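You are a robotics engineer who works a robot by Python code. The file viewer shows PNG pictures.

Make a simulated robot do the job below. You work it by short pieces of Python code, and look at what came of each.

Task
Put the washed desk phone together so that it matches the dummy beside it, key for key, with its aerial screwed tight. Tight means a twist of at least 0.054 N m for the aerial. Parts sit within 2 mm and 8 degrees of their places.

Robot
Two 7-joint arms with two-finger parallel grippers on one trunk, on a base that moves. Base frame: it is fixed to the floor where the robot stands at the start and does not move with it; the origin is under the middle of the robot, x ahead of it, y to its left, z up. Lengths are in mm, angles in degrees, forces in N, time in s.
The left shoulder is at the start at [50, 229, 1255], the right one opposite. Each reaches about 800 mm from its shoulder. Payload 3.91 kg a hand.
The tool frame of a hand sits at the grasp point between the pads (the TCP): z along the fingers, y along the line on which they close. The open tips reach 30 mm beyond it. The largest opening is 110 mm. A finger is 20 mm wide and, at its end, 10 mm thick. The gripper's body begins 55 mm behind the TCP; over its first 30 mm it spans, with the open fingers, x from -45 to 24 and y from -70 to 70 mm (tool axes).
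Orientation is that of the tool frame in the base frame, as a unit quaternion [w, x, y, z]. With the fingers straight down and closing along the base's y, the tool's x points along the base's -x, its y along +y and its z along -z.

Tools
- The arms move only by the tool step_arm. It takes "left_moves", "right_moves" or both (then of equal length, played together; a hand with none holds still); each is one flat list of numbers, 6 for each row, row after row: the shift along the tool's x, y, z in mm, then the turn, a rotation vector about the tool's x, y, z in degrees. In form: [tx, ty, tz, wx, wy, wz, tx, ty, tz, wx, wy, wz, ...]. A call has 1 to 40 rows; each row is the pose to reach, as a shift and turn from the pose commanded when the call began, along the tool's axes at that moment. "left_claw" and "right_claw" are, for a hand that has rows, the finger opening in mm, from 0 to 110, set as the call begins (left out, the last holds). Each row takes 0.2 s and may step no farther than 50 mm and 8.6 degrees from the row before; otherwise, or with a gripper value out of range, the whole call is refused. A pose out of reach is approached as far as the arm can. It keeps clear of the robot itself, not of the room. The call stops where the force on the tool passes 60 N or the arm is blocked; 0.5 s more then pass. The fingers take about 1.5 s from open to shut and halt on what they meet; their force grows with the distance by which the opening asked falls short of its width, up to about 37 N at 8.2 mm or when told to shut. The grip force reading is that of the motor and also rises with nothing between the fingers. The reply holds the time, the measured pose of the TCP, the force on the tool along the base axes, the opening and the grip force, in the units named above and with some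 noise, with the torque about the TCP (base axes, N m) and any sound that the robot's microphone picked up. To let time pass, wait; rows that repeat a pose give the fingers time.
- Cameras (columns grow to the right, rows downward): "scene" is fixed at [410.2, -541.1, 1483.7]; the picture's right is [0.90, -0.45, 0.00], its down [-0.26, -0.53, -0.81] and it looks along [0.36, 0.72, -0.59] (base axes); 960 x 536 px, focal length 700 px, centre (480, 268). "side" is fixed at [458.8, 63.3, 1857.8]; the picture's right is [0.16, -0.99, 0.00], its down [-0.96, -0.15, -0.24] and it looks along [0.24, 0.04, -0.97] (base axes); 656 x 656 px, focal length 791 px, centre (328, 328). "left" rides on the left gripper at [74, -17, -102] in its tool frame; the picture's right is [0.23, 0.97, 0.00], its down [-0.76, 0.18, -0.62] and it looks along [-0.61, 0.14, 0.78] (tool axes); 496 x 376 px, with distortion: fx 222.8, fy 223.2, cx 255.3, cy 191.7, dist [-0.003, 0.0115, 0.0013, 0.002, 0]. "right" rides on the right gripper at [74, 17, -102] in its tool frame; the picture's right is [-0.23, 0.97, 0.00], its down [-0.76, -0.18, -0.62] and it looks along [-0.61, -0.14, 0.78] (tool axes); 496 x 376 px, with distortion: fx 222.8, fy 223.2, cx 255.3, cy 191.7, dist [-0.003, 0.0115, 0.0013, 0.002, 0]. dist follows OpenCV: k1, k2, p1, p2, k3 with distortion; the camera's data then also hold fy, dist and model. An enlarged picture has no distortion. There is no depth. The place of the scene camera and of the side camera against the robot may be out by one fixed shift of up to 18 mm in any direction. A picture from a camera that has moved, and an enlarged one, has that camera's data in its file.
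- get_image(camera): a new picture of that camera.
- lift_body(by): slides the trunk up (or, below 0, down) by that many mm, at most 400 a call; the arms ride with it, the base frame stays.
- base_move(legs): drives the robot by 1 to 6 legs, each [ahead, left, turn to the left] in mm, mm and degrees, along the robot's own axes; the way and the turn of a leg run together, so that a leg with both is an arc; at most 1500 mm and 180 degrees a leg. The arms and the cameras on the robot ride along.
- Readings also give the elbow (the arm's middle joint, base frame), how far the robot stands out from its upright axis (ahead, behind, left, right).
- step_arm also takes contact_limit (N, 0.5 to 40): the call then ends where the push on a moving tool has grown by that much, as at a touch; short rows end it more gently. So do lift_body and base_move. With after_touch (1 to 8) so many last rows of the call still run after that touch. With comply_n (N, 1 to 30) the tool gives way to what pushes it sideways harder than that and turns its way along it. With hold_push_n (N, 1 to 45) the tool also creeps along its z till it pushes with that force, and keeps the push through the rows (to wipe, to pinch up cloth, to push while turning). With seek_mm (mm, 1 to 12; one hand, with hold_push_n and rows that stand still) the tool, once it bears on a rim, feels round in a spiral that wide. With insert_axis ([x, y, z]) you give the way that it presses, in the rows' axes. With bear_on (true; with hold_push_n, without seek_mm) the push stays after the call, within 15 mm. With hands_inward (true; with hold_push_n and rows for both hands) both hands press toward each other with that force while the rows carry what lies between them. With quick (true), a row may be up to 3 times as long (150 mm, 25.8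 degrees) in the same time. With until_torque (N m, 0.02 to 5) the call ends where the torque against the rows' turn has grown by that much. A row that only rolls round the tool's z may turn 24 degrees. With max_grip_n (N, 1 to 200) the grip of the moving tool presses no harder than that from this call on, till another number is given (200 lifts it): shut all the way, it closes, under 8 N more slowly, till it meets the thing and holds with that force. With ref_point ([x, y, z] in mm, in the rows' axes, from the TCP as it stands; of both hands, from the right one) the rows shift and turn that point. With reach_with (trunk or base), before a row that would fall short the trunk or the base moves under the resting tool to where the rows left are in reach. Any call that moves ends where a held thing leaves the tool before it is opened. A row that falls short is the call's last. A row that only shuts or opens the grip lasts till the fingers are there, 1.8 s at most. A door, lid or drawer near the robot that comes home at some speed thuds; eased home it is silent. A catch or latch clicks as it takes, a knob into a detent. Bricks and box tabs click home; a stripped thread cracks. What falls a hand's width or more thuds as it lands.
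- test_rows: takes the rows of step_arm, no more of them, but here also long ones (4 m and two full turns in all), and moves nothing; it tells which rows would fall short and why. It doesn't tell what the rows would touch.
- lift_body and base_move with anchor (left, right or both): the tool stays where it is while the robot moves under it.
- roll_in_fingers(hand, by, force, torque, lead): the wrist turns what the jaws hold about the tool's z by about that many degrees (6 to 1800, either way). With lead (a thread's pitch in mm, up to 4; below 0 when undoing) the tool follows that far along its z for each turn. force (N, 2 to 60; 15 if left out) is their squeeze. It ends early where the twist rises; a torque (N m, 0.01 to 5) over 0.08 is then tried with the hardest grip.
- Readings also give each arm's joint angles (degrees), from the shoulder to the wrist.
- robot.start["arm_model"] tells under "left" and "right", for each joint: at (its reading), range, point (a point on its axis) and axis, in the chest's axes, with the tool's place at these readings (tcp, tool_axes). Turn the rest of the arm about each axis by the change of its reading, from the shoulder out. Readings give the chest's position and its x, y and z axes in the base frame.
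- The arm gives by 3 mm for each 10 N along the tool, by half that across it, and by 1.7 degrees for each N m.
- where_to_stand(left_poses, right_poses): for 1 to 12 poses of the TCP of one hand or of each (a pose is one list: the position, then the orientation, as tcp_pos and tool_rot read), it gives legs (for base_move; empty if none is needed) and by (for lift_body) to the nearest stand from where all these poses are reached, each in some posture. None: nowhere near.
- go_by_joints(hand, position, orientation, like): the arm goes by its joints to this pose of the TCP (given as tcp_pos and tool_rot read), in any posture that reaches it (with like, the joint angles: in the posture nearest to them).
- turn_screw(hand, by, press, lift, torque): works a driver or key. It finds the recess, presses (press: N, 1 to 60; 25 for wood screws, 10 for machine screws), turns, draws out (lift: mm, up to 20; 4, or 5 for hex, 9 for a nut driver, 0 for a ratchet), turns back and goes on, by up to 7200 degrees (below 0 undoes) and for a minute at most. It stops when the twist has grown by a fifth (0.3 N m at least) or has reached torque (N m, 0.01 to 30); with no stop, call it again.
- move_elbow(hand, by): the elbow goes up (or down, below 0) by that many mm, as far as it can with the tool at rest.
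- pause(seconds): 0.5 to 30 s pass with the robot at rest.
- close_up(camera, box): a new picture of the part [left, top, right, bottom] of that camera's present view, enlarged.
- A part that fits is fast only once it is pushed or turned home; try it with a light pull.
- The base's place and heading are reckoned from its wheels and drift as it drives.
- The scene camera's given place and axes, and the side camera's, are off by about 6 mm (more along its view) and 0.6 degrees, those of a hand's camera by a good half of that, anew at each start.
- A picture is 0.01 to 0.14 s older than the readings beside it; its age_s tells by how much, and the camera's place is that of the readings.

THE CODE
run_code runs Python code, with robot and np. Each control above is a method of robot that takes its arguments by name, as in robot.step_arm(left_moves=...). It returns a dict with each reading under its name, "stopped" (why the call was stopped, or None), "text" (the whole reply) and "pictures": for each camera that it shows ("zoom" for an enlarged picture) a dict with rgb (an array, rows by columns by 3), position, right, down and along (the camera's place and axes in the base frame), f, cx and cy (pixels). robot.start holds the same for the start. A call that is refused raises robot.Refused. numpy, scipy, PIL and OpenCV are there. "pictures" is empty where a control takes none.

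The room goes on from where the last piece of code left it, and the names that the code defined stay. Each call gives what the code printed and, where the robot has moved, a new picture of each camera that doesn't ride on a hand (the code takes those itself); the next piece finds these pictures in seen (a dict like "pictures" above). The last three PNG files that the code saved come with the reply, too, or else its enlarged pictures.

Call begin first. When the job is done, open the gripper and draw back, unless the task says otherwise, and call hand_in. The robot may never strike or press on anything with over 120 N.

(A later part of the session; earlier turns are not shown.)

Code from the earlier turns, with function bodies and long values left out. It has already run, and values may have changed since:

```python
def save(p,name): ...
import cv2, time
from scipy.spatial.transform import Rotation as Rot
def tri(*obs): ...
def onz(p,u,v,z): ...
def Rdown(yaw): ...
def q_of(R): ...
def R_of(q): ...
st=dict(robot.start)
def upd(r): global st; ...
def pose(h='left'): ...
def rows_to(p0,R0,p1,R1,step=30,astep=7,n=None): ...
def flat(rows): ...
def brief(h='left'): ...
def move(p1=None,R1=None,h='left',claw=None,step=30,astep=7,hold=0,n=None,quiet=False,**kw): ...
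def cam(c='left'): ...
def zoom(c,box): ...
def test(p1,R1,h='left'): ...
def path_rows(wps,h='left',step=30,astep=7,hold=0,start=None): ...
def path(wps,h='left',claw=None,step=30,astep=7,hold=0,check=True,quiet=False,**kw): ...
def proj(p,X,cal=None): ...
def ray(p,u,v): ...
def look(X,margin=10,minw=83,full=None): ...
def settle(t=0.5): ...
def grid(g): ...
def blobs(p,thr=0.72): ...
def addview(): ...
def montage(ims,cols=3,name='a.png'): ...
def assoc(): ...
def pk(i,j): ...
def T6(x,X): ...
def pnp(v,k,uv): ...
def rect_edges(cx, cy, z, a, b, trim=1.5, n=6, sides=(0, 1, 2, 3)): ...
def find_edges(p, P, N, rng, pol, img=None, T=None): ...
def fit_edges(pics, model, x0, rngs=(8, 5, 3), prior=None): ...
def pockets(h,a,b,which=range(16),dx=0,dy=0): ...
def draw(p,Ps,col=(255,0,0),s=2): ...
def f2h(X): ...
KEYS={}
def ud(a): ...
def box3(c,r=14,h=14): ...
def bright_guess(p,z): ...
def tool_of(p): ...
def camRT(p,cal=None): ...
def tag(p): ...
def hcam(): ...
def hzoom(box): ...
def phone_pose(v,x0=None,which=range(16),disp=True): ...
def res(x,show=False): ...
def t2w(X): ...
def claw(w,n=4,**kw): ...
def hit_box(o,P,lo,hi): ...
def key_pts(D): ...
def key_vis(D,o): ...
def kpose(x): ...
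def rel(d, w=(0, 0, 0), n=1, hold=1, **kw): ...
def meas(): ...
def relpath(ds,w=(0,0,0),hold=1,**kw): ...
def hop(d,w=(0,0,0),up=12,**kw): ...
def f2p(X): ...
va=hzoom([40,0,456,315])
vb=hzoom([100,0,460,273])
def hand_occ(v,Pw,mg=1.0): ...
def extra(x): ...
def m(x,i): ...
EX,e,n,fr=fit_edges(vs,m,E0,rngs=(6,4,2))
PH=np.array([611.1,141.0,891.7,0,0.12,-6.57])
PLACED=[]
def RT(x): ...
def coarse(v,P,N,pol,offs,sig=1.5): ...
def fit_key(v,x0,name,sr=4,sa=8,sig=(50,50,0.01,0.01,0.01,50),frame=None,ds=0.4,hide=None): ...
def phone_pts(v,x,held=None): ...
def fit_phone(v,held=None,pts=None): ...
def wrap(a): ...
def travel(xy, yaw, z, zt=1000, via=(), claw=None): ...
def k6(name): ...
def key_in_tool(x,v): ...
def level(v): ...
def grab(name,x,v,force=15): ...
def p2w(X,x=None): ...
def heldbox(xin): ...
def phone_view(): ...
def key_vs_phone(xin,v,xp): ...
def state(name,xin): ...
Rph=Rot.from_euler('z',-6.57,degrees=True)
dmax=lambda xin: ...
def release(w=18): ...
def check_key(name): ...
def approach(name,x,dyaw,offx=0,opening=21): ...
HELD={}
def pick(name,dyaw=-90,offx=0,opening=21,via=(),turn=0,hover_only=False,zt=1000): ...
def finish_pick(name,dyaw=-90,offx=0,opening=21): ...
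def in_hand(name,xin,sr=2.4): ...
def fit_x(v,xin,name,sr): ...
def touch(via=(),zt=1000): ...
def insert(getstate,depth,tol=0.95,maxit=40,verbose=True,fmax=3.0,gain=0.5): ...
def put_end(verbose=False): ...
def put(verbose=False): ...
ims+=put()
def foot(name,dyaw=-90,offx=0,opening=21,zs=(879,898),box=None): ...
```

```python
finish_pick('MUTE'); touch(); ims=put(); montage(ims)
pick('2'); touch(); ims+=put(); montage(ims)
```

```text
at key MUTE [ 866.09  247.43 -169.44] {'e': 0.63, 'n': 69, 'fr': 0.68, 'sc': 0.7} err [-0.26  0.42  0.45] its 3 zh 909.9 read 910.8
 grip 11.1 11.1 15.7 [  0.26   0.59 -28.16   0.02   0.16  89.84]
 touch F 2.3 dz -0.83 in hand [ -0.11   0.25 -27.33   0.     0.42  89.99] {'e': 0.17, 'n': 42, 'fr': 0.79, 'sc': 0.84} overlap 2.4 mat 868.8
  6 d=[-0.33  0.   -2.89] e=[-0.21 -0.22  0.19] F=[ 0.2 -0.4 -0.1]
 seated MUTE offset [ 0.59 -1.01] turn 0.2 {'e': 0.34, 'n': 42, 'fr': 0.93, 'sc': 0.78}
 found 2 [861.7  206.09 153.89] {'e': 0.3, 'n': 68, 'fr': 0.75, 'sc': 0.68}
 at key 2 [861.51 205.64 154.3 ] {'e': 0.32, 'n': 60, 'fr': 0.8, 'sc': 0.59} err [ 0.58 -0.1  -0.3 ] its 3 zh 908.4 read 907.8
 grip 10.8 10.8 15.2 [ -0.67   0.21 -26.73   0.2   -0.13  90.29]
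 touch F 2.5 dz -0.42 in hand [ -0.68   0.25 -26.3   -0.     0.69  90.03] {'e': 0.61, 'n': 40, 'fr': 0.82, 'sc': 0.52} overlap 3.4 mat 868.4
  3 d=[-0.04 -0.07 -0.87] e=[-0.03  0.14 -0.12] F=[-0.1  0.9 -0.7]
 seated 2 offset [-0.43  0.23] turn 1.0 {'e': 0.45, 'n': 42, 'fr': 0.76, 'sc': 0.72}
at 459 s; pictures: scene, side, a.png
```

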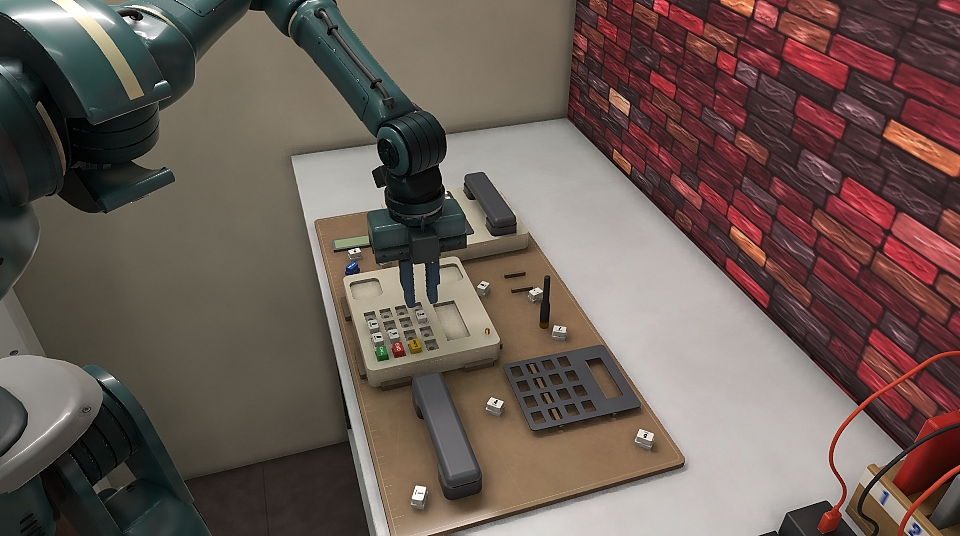

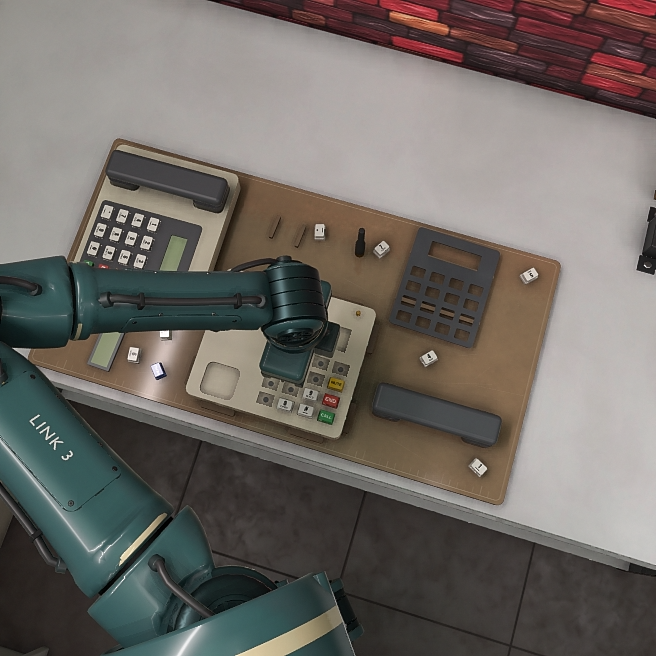

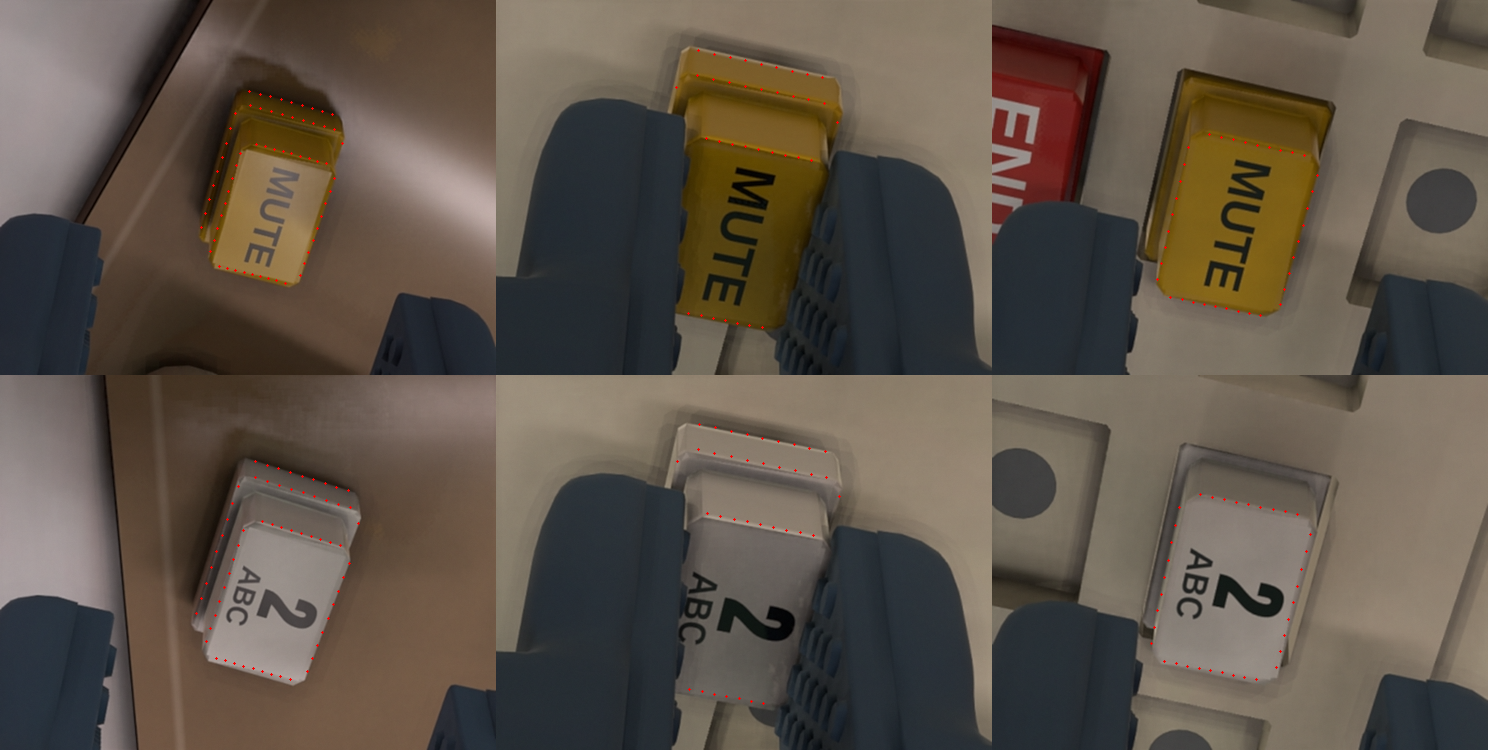

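```python
b=onz(vb,(1347-744)/1.5,358/1.5,902); print('dummy aerial base',b)
o,d=ray(vb,(1457-744)/1.5,482/1.5); t=((b[:2]-o[:2])@d[:2])/(d[:2]@d[:2]); print('top',o+t*d)
b2=onz(va,613/1.5,354/1.5,872); o,d=ray(va,684/1.5,455/1.5); t=((b2[:2]-o[:2])@d[:2])/(d[:2]@d[:2]); print('loose aerial',b2,o+t*d)
pick('MENU',hover_only=True); print(st['left_joint angles'],brief())
montage([foot('MENU',box=[100,0,460,273]),HELD['found']],2)
```

```text
dummy aerial base [695.32 304.88 902.  ]
top [694.22 305.68 982.47]
loose aerial [801.71 102.14 872.  ] [802.46 102.98 952.52]
 found MENU [597.8  329.75 124.31] {'e': 0.34, 'n': 70, 'fr': 0.83, 'sc': 0.69}
[36.2, 133.4, -112.1, 123.0, 98.2, -19.3, 68.1] t=465.5 left p=[597.1 331.9 936.6] yaw=33.4 z=[-0.001, 0.002, -1.0] F=[0.6, 0.2, 0.8] w=30.2 gf=0.2 stop=None
at 465 s; pictures: scene, side, a.png
```

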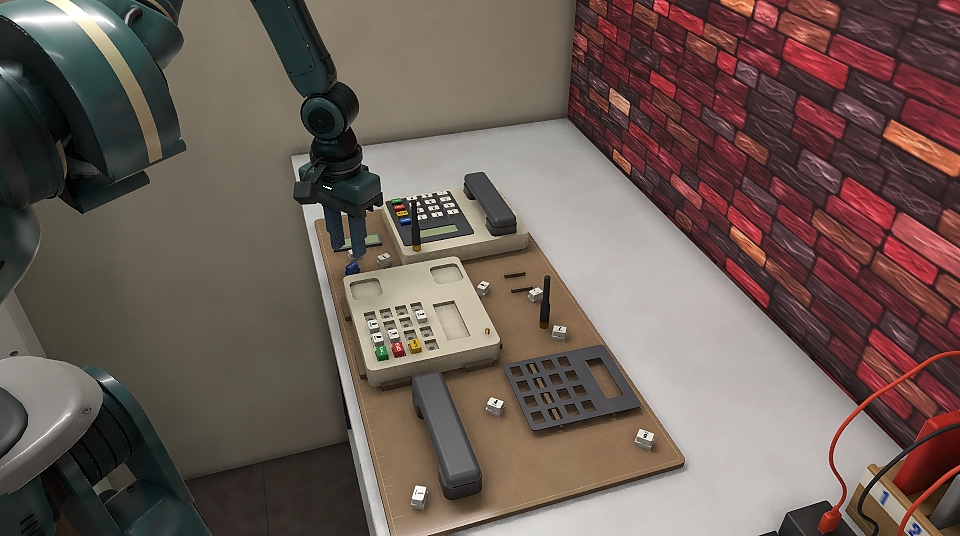

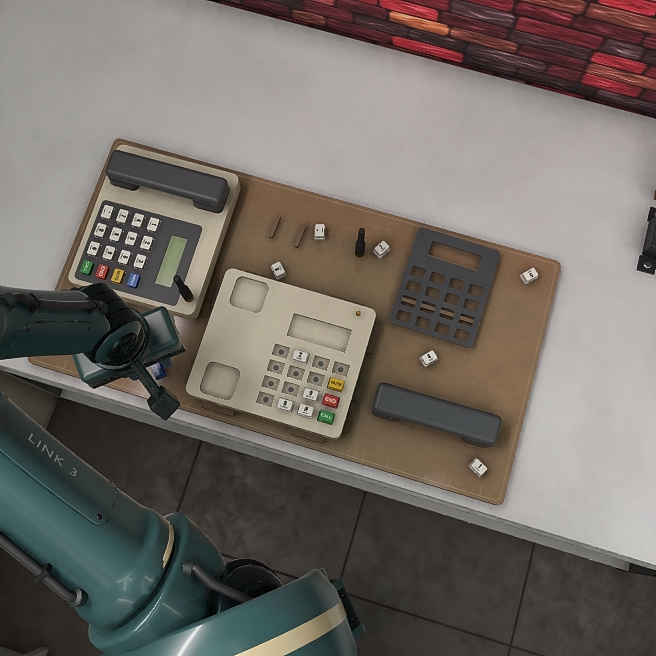

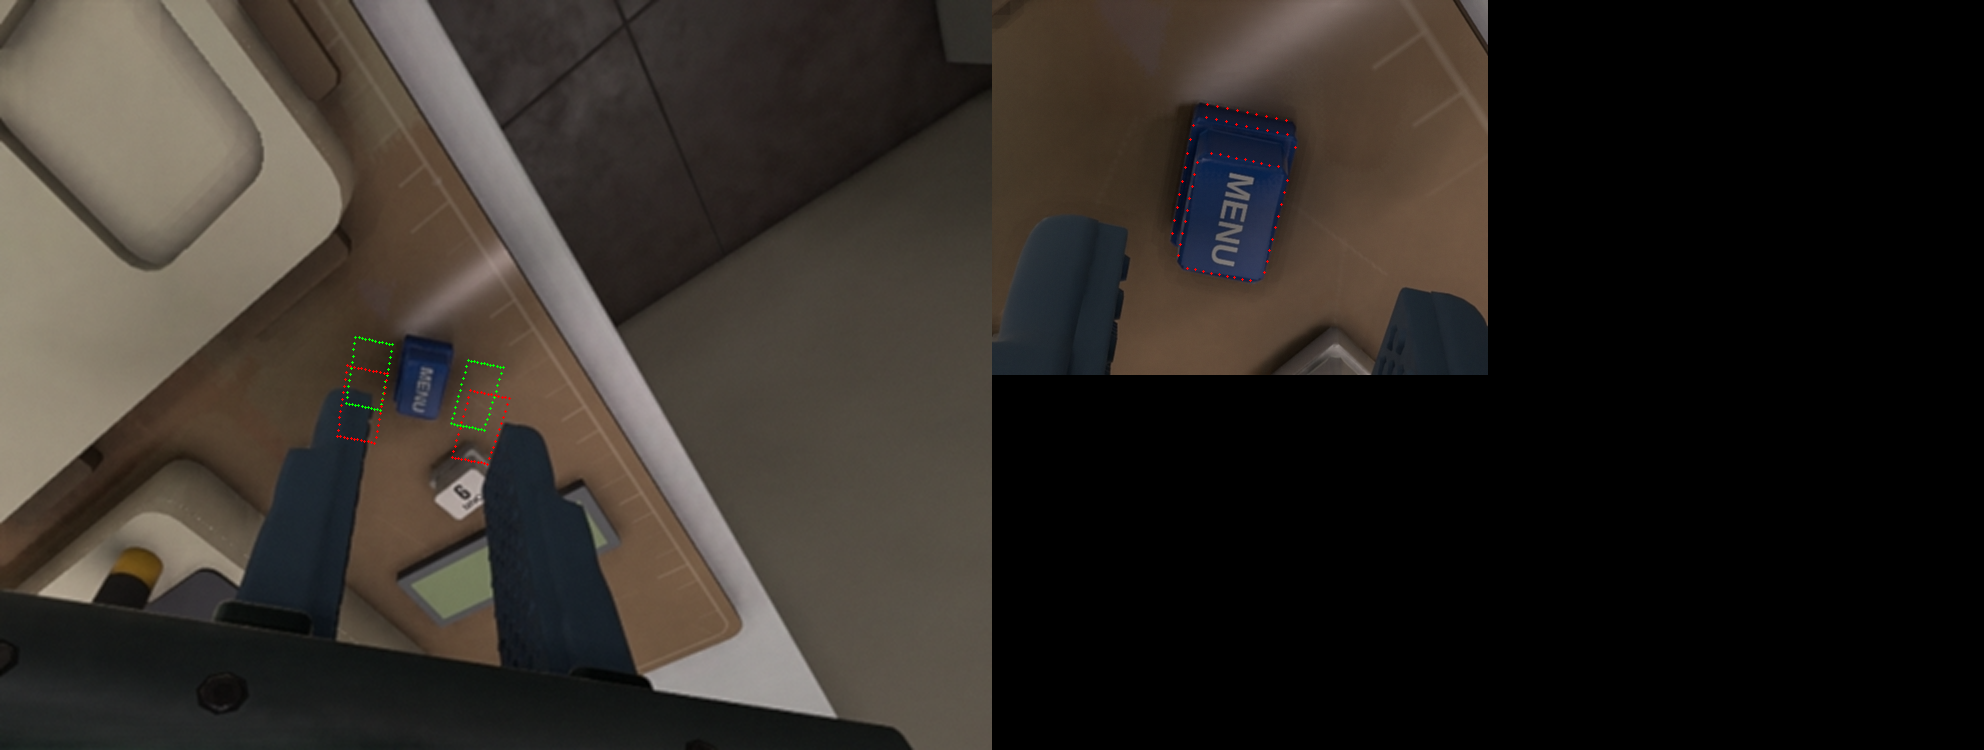

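```python
finish_pick('MENU'); touch(); ims=put(); montage(ims)
pick('6',via=[(615,280)]); print(st['left_joint angles']); touch(via=[(615,280)]); ims+=put(); montage(ims)
```

```text
at key MENU [598.91 328.35 124.48] {'e': 0.26, 'n': 70, 'fr': 0.93, 'sc': 0.7} err [0.78 0.72 0.02] its 3 zh 909.0 read 909.1
 grip 11.1 11.1 15.0 [ -0.78   0.97 -27.34   0.01   0.    89.82]
 touch F 2.8 dz 0.19 in hand [ -0.42   0.25 -27.53   0.     0.02  89.99] {'e': 0.31, 'n': 42, 'fr': 0.76, 'sc': 0.77} overlap 2.2 mat 867.8
  6 d=[ 0.59  0.   -2.94] e=[-0.17 -0.01 -0.24] F=[-0.6 -0.8 -0.6]
 seated MENU offset [ 0.55 -0.14] turn 0.4 {'e': 0.36, 'n': 42, 'fr': 0.93, 'sc': 0.83}
 found 6 [611.88 362.68 -89.81] {'e': 0.51, 'n': 70, 'fr': 0.76, 'sc': 0.82}
 at key 6 [611.92 363.19 -88.82] {'e': 0.68, 'n': 67, 'fr': 0.63, 'sc': 0.63} err [-0.37 -0.54 -0.45] its 3 zh 908.1 read 907.2
 grip 11.0 11.0 15.1 [  0.43  -0.29 -26.44  -0.11  -0.    90.15]
[43.5, 135.7, -115.3, 116.6, 107.3, -25.2, -158.3]
 touch F 2.9 dz 0.19 in hand [  0.48   0.25 -26.64   0.     0.    89.98] {'e': 0.33, 'n': 41, 'fr': 0.9, 'sc': 0.65} overlap 3.1 mat 867.8
  4 d=[-0.61  0.15 -1.28] e=[ 0.   -0.01 -0.05] F=[ 0.2 -0.3 -0.3]
 seated 6 offset [ 0.03 -0.01] turn 1.9 {'e': 0.5, 'n': 42, 'fr': 0.69, 'sc': 0.71}
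at 531 s; pictures: scene, side, a.png
```

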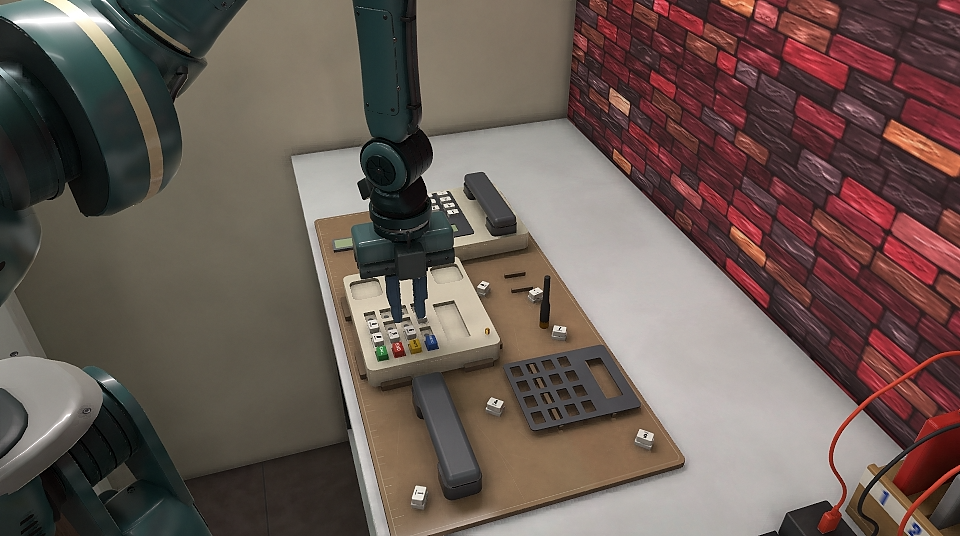

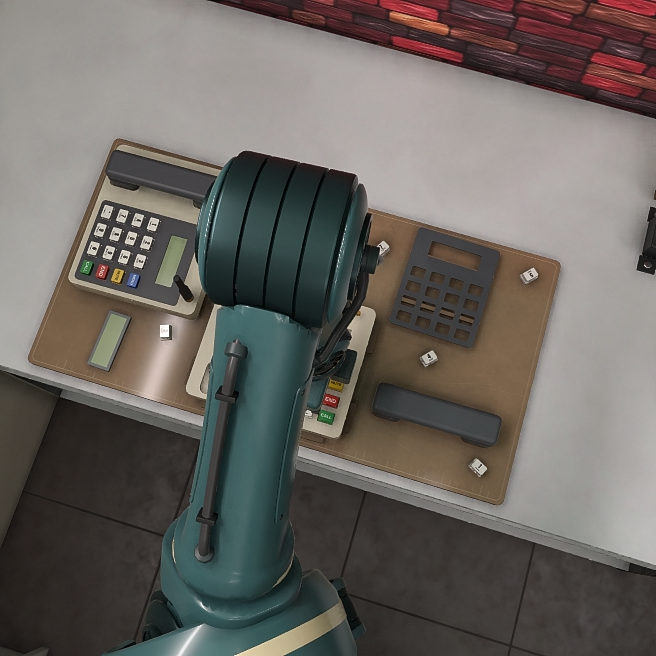

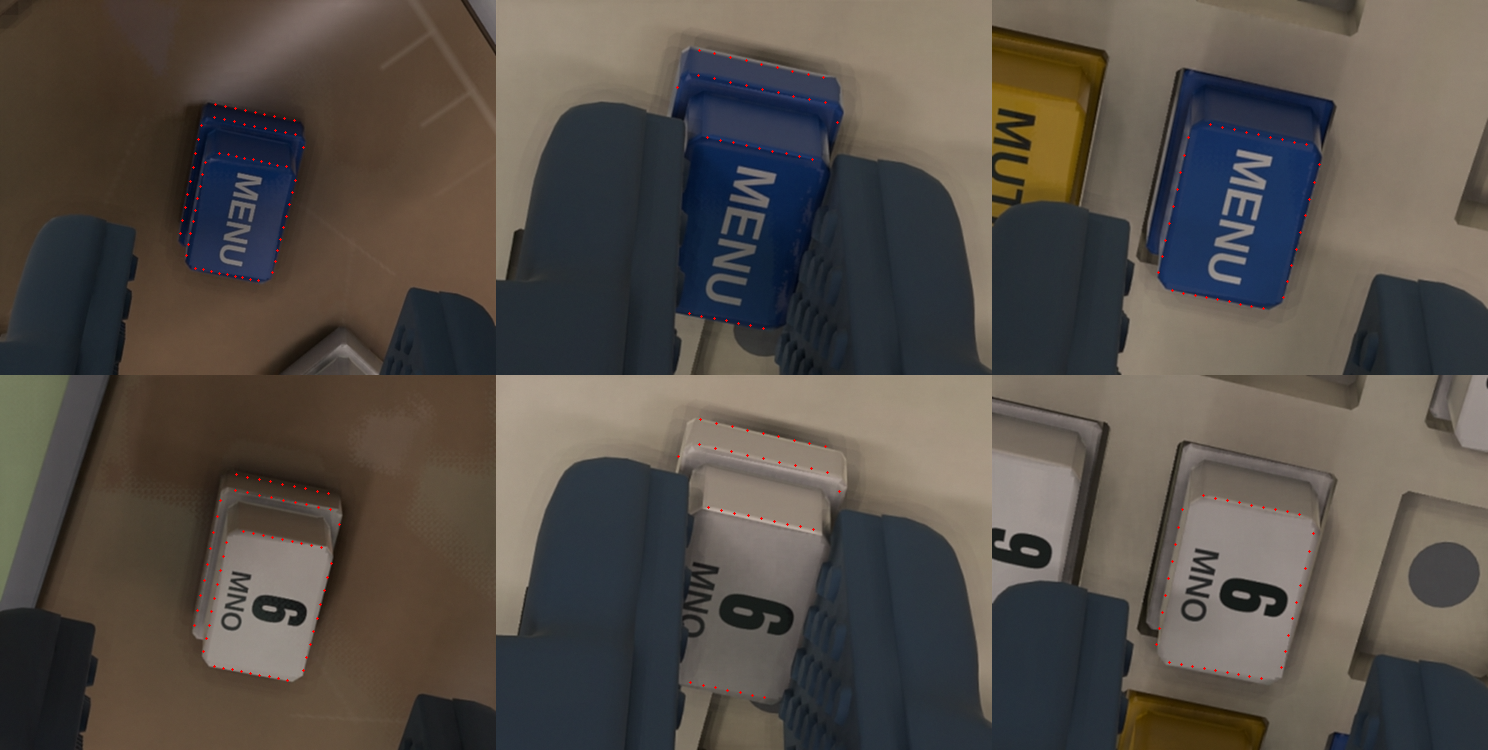

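```python
print(st['left_joint angles'])
pick('3',via=[(620,290)],hover_only=True); print(st['left_joint angles'],brief())
p,R=pose(); print('aerial top in tool frame',R.inv().apply([694.5,305.5,983]-p))
zz=zoom('scene',[300,130,500,290])
montage([foot('3',box=[100,0,460,273]),zz['rgb']],2)
```

```text
[-30.4, 142.9, -45.3, 133.4, 133.7, -0.3, -47.0]
 found 3 [649.02 329.49 -76.73] {'e': 0.61, 'n': 70, 'fr': 0.67, 'sc': 0.75}
[39.1, 130.5, -107.3, 114.2, 109.5, -26.8, -146.4] t=535.8 left p=[649.8 332.2 937.5] yaw=-171.6 z=[0.002, 0.0, -1.0] F=[-0.7, 0.2, -0.9] w=30.2 gf=0.0 stop=None
aerial top in tool frame [ 40.42  32.93 -45.41]
at 536 s; pictures: scene, side, a.png
```

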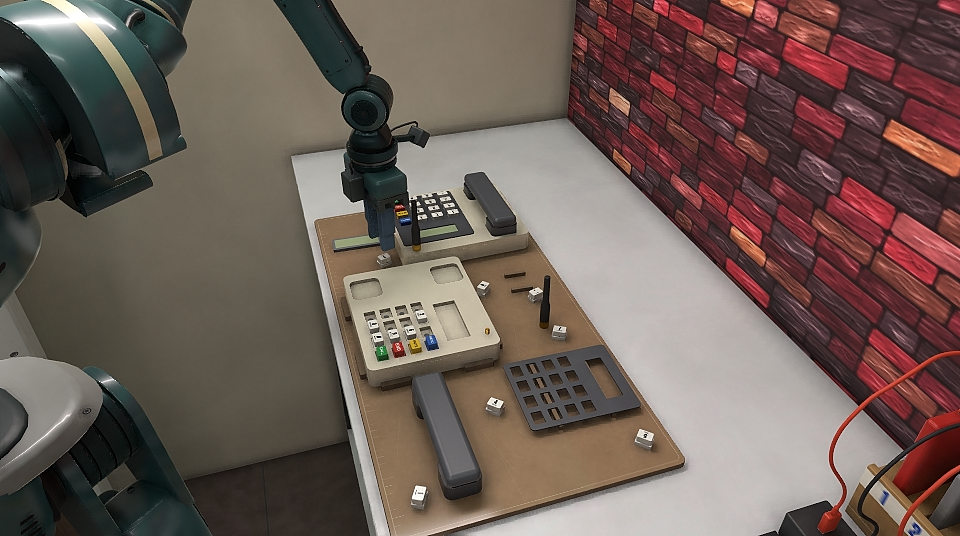

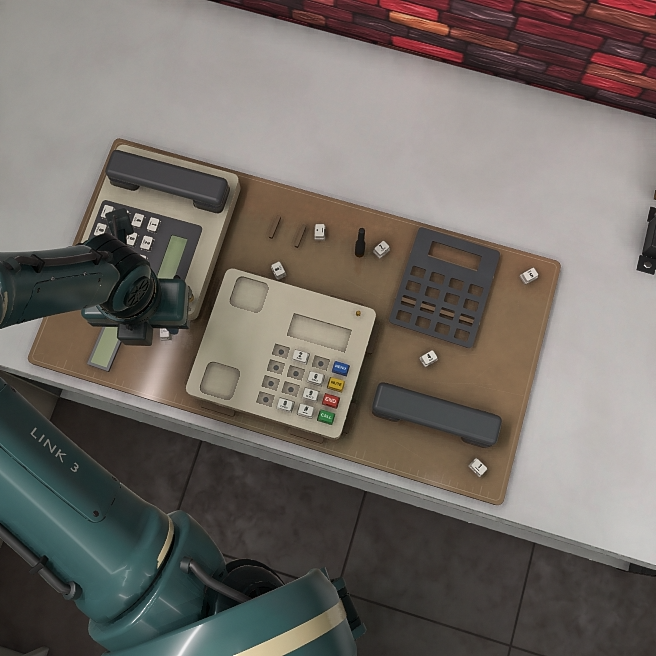

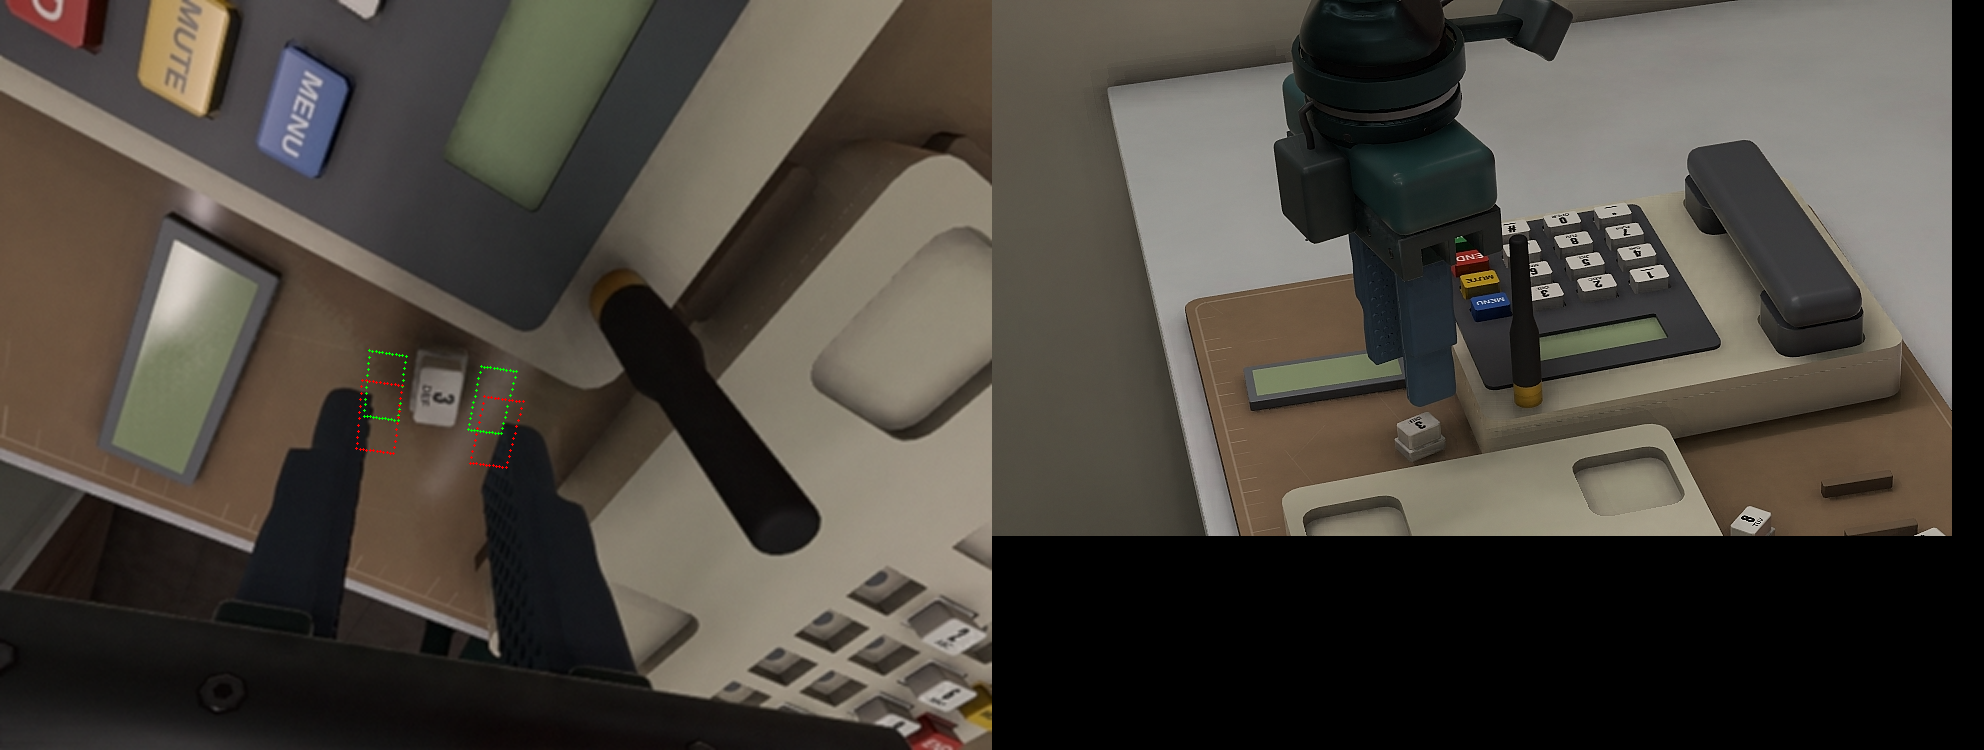

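```python
finish_pick('3',offx=1.5); touch(via=[(620,290)]); ims=put(); montage(ims)
pick('5',via=[(700,20)]); print(st['left_joint angles']); touch(via=[(700,20)]); ims+=put(); montage(ims)
```

```text
at key 3 [647.95 329.7  -77.1 ] {'e': 0.25, 'n': 66, 'fr': 0.8, 'sc': 0.56} err [-0.56  0.79 -0.1 ] its 3 zh 908.8 read 908.6
 grip 10.9 10.9 14.5 [ -0.9    0.98 -27.11  -0.1    0.12  90.05]
 touch F 3.0 dz 0.12 in hand [ -1.41   0.25 -27.23  -0.     0.11  90.  ] {'e': 0.18, 'n': 42, 'fr': 0.88, 'sc': 0.64} overlap 2.5 mat 867.9
  3 d=[-0.36  0.27 -1.83] e=[0.09 0.31 0.11] F=[0.6 0.  0. ]
 seated 3 offset [-0.45 -0.02] turn 0.6 {'e': 0.26, 'n': 41, 'fr': 0.83, 'sc': 0.73}
Traceback (most recent call last):
  File "code43", line 3, in <module>
    pick('5',via=[(700,20)]); print(st['left_joint angles']); touch(via=[(700,20)]); ims+=put(); montage(ims)
    ~~~~^^^^^^^^^^^^^^^^^^^^
  File "code34", line 24, in pick
    travel(x,yaw,ZK+30+26,via=via,claw=30,zt=zt); settle()
    ~~~~~~^^^^^^^^^^^^^^^^^^^^^^^^^^^^^^^^^^^^^^
  File "code28", line 68, in travel
    path([([xy[0],xy[1],z],Rdown(yaw))],quiet=True,step=20,hold=1); assert not st['stopped'],st['stopped']
    ~~~~^^^^^^^^^^^^^^^^^^^^^^^^^^^^^^^^^^^^^^^^^^^^^^^^^^^^^^^^^^
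  File "code9", line 18, in path
    if 'every row is in reach' not in t: raise RuntimeError(t)
                                         ^^^^^^^^^^^^^^^^^^^^^
RuntimeError: left hand would fall short: row 2, 3, 4, 5 (row 2: joint 1, 7 at its end (1 is at the shoulder); short by 17.0 mm and 0.0 degrees; another posture of the arm reaches the last pose; with reach_with the robot looks for a place from which the rows are in reach)
at 567 s; pictures: scene, side, a.png
```

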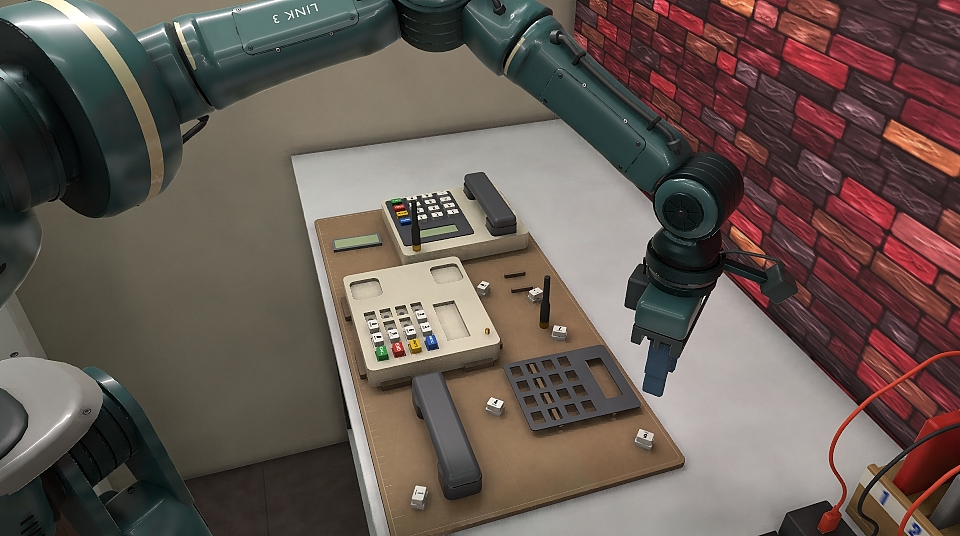

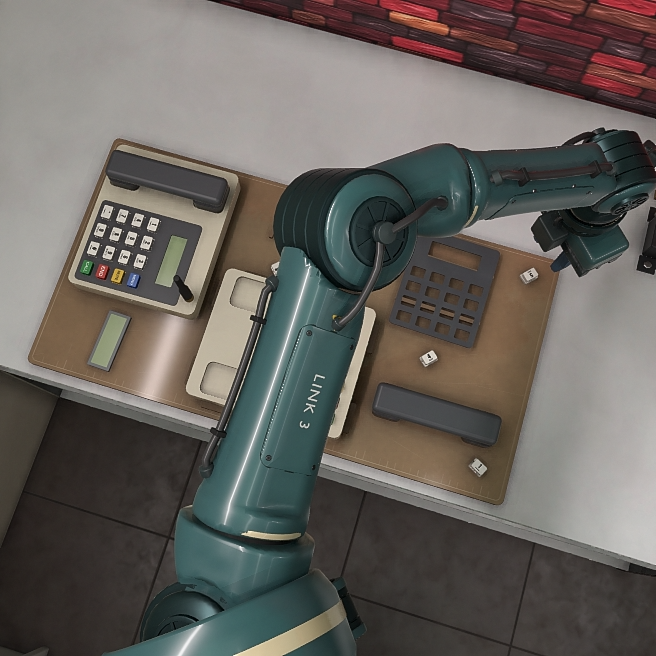

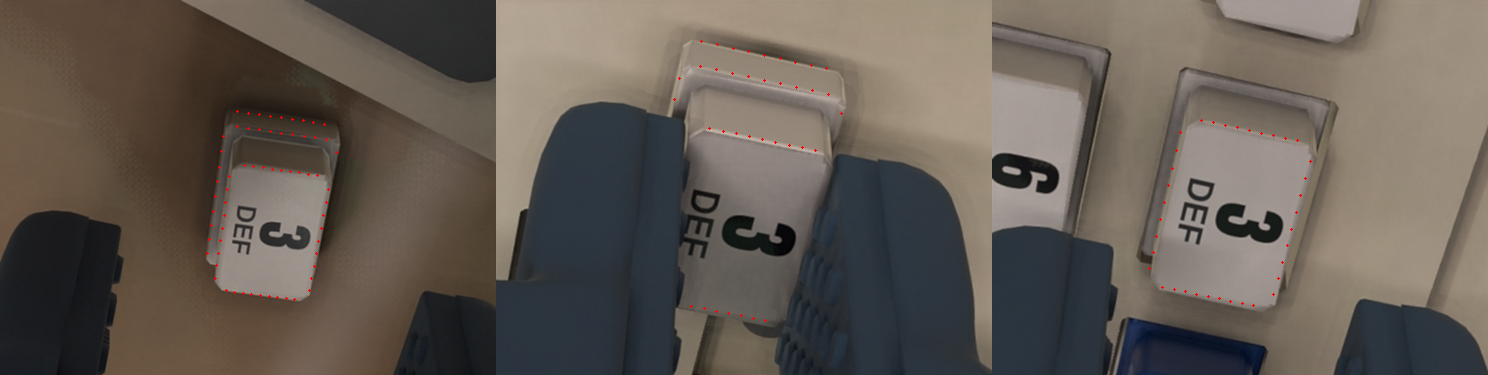

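```python
print(st['left_joint angles'],st['left_elbow'],brief())
r=upd(robot.move_elbow(hand='left',by=-80)); print(r['text'])
```

```text
[-64.6, 127.9, 31.7, 69.4, 120.8, -62.7, -173.1] [660.9, 104.1, 1316.5] t=567.4 left p=[ 807.4 -122.8 1001.5] yaw=126.0 z=[-0.002, 0.001, -1.0] F=[0.3, 0.6, -0.2] w=30.0 gf=0.2 stop=None
t: 567.8
left_tcp_pos: [807.3, -122.9, 1001.2]
left_tool_rot: [0.0, 0.891, -0.454, 0.0]
left_contact_force: [0.1, 0.6, 0.1]
left_ft_torque: [0.05, 0.0, 0.02]
left_gripper_width: 30.0
left_gripper_force: 0.0
left_joint angles: [-64.5, 127.9, 31.7, 69.5, 120.8, -62.6, -173.0]
left_elbow: [660.9, 104.1, 1316.5]
left hand out of reach, approached as far as the arm can: row 1
right_tcp_pos: [248.4, -330.8, 1117.4]
right_tool_rot: [0.0, 0.496, 0.868, 0.001]
right_contact_force: [-0.4, 0.7, 0.1]
right_ft_torque: [-0.02, 0.04, -0.01]
right_gripper_width: 110.0
right_gripper_force: 0.1
right_joint angles: [90.0, 35.4, -79.0, 111.6, -85.9, 100.1, -103.3]
right_elbow: [-38.4, -400.2, 1254.5]
trunk travel left (down, up): [-472.0, 31.0]
robot x, y, heading: [138.5, 71.7, -59.5]
stands out: [607.0, 295.0, 537.0, 455.0]
chest position: [139.1, 71.1, 1249.6]
chest axes: [[0.5103, -0.86, 0.0001], [0.86, 0.5103, 0.0], [0.0, 0.0, 1.0]]
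at 568 s; pictures: scene, side
```

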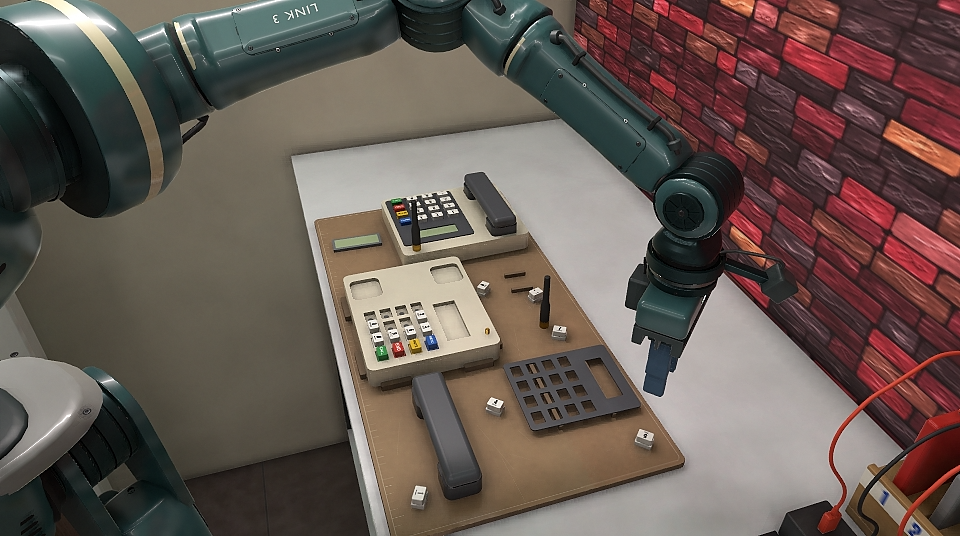

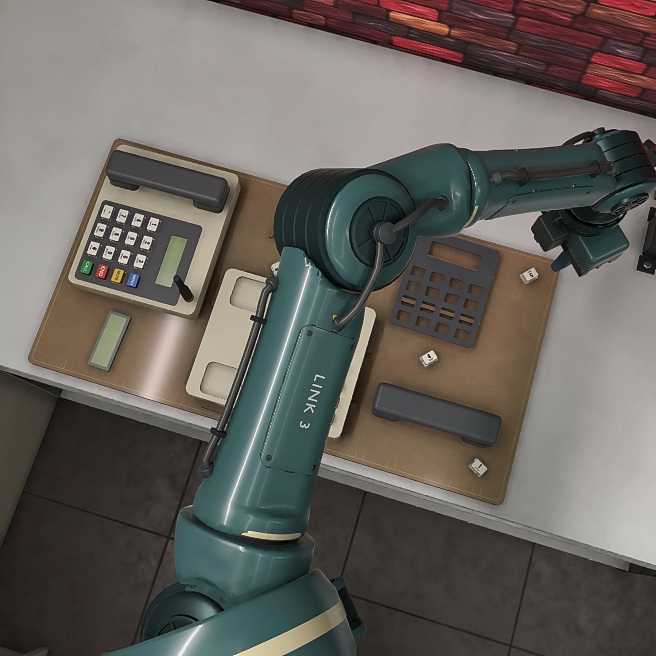

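```python
travel([650,200],-60,1010,zt=1010,via=[(700,20)]); print(st['left_joint angles'],st['left_elbow'],brief())
r=upd(robot.move_elbow(hand='left',by=-120)); print(st['left_joint angles'],st['left_elbow'],brief())
```

```text
[12.9, 136.5, -71.2, 129.2, 114.3, -28.2, -12.5] [531.6, 295.4, 1461.8] t=574.2 left p=[ 649.2  199.2 1009.8] yaw=-59.8 z=[-0.002, 0.001, -1.0] F=[-0.6, -0.7, 0.4] w=30.0 gf=0.1 stop=None
[59.0, 130.5, -88.5, 129.1, 91.8, -60.4, -2.3] [494.4, 409.1, 1348.5] t=575.9 left p=[ 649.   199.3 1008.6] yaw=-60.0 z=[-0.003, 0.002, -1.0] F=[0.4, 0.9, 0.7] w=30.0 gf=0.0 stop=None
at 576 s; pictures: scene, side
```

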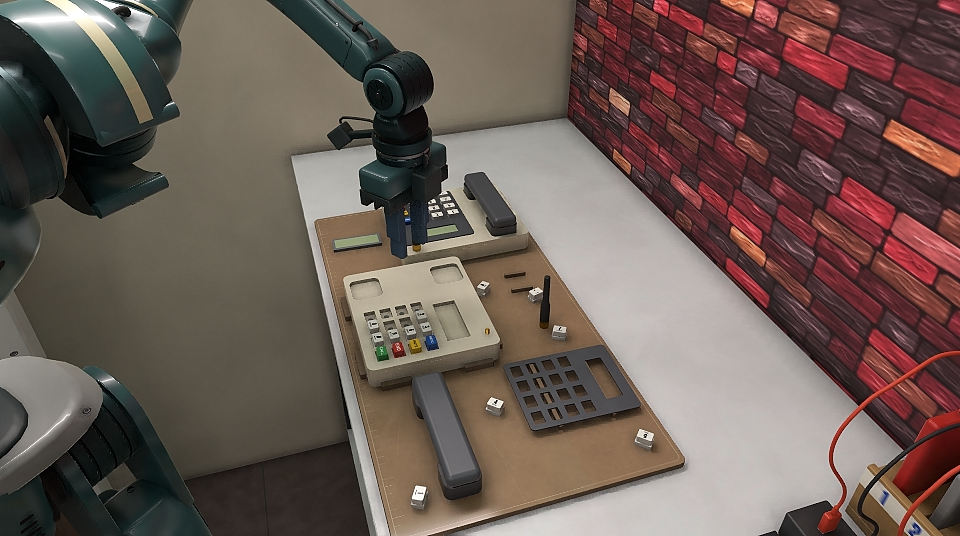

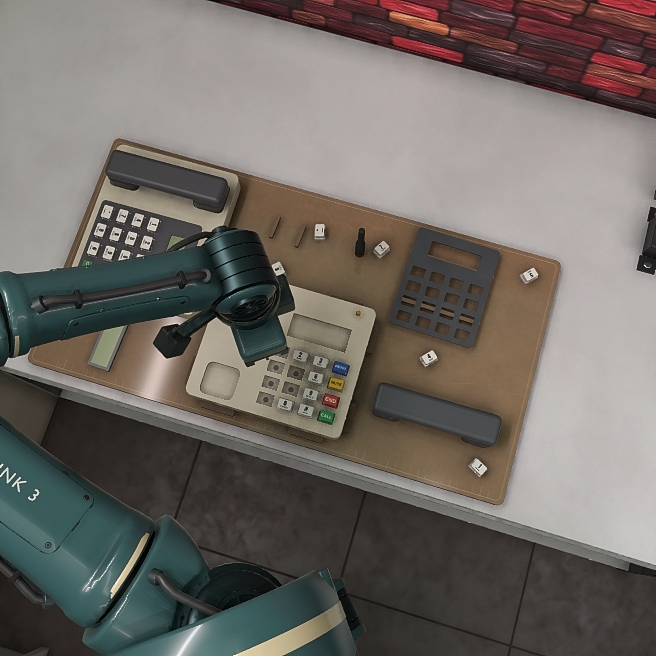

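```python
r=upd(robot.move_elbow(hand='left',by=-70)); print(st['left_joint angles'],st['left_elbow'])
travel(KEYS['5'],-200,1000,via=[(700,20)]); print(st['left_joint angles'],st['left_elbow'])
k=KEYS['5']; print(test([k[0],k[1],909],Rdown(k[3]-90)))
```

```text
[82.0, 131.6, -97.9, 129.2, 85.4, -76.1, -2.8] [475.8, 435.6, 1274.5]
[83.1, 61.5, -91.9, 67.8, 90.0, -81.7, -134.5] [671.8, 137.7, 1236.5]
every row is in reach
at 581 s; pictures: scene, side
```

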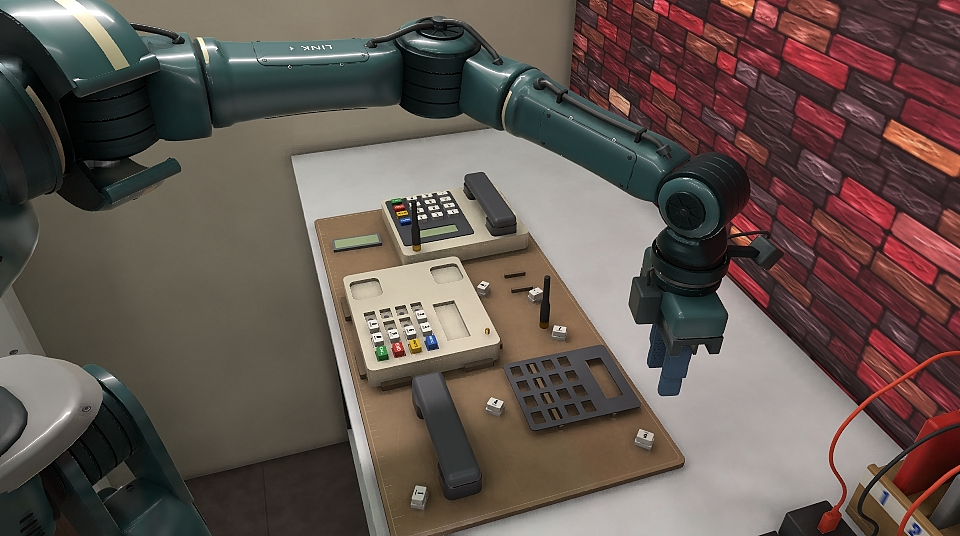

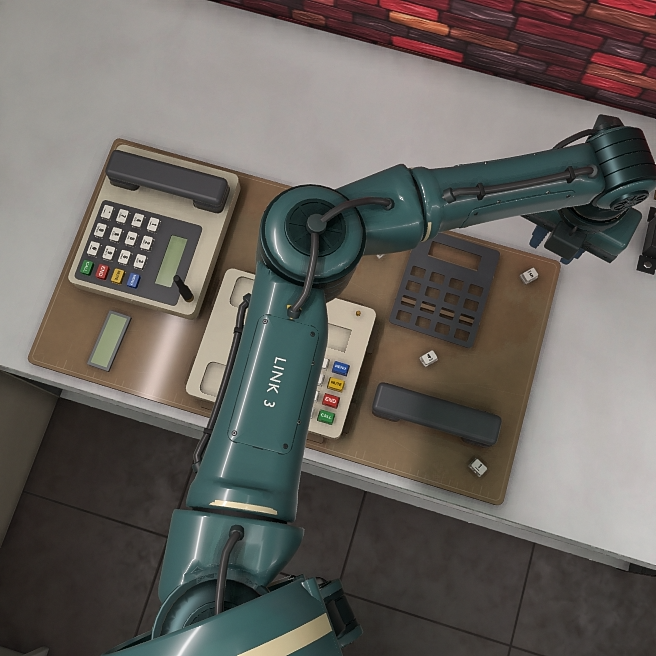

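```python
pick('5',hover_only=True); print(st['left_joint angles'],st['left_elbow'])
k=KEYS['5']; t=test([k[0],k[1],909],Rdown(k[3]-90)); print(t); assert 'every row' in t
finish_pick('5'); print(st['left_joint angles']); touch(via=[(700,20)]); ims=put(); montage(ims); print(st['left_joint angles'])
```

```text
found 5 [ 805.58 -122.16 -141.29] {'e': 0.62, 'n': 70, 'fr': 0.61, 'sc': 0.81}
[74.8, 59.2, -91.3, 65.1, 89.0, -73.8, -167.9] [667.0, 127.7, 1213.9]
every row is in reach
 at key 5 [ 806.66 -121.42 -141.49] {'e': 0.33, 'n': 64, 'fr': 0.69, 'sc': 0.57} err [-0.36  0.54 -0.22] its 3 zh 908.6 read 908.1
 grip 10.8 10.8 13.1 [  0.26   0.74 -26.87   0.2    0.1   89.18]
[73.9, 59.8, -90.0, 65.3, 88.5, -74.1, -165.7]
 touch F 3.1 dz 0.28 in hand [  0.52   0.25 -27.15  -0.     0.49  90.01] {'e': 0.25, 'n': 41, 'fr': 0.88, 'sc': 0.53} overlap 2.5 mat 867.7
  4 d=[-0.16 -0.4  -1.97] e=[-0.06  0.03 -0.09] F=[ 0.6 -0.3 -0.9]
 seated 5 offset [-0.47 -0.49] turn 1.0 {'e': 0.38, 'n': 42, 'fr': 0.81, 'sc': 0.75}
[84.4, 122.8, -111.1, 132.6, 74.6, -68.8, -25.4]
at 613 s; pictures: scene, side, a.png
```

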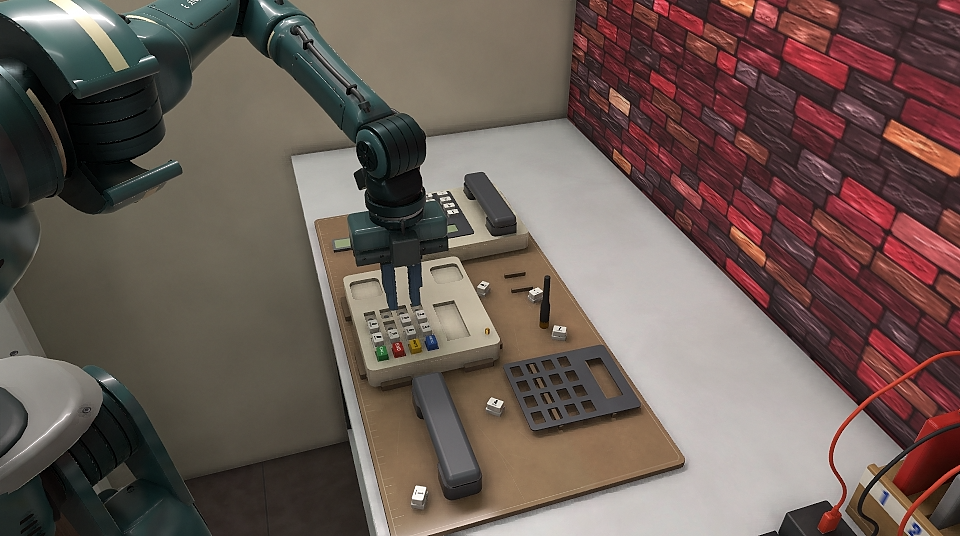

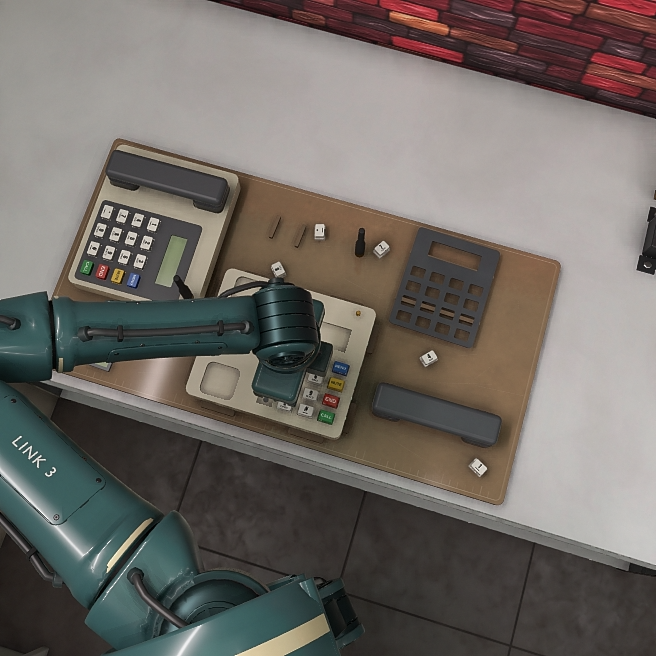

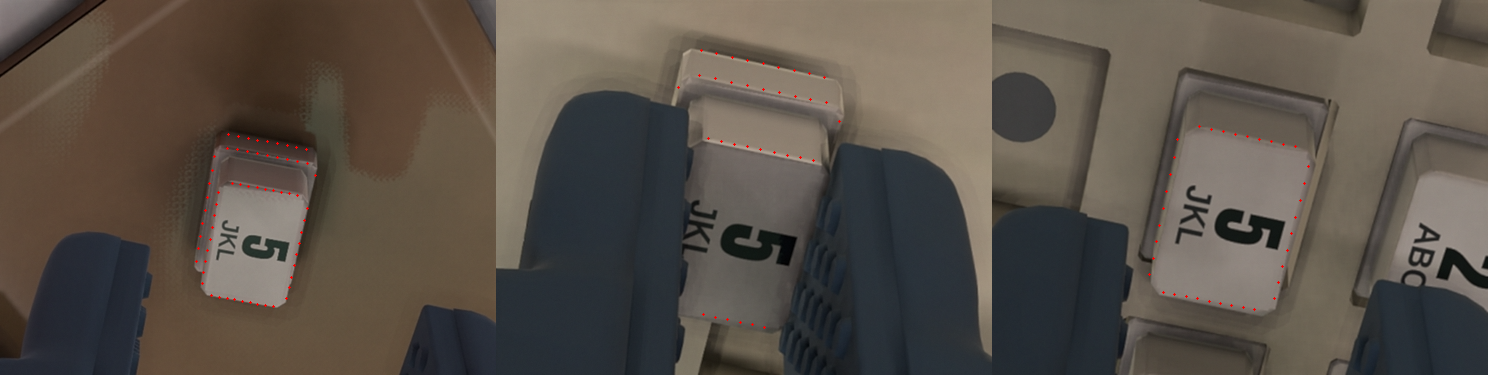

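```python
pick('8',hover_only=True)
def clr_phone(name,offx,opening,dyaw=-90):
    x=k6(name); yaw=x[5]+dyaw; c=np.r_[x[:2],0]+ud(yaw)*offx
    P=np.array([[a,b,0] for a in(-10,10) for b in(-opening/2-10,opening/2+10)]); P=Rot.from_euler('z',yaw,degrees=True).apply(P)+c
    R,t=RT(PH); return R.inv().apply(P-t*[1,1,0])[:,0].min()-EX[1]
for o in (0,3,5): print(o,[round(clr_phone('8',o,w),1) for w in (17,18,21)])
montage([foot('8',offx=4,opening=18),HELD['found']],2)
```

```text
found 8 [756.76 204.86 126.85] {'e': 0.3, 'n': 70, 'fr': 0.9, 'sc': 0.74}
0 [np.float64(-1.6), np.float64(-2.0), np.float64(-3.0)]
3 [np.float64(0.6), np.float64(0.2), np.float64(-0.8)]
5 [np.float64(2.0), np.float64(1.7), np.float64(0.6)]
at 620 s; pictures: scene, side, a.png
```

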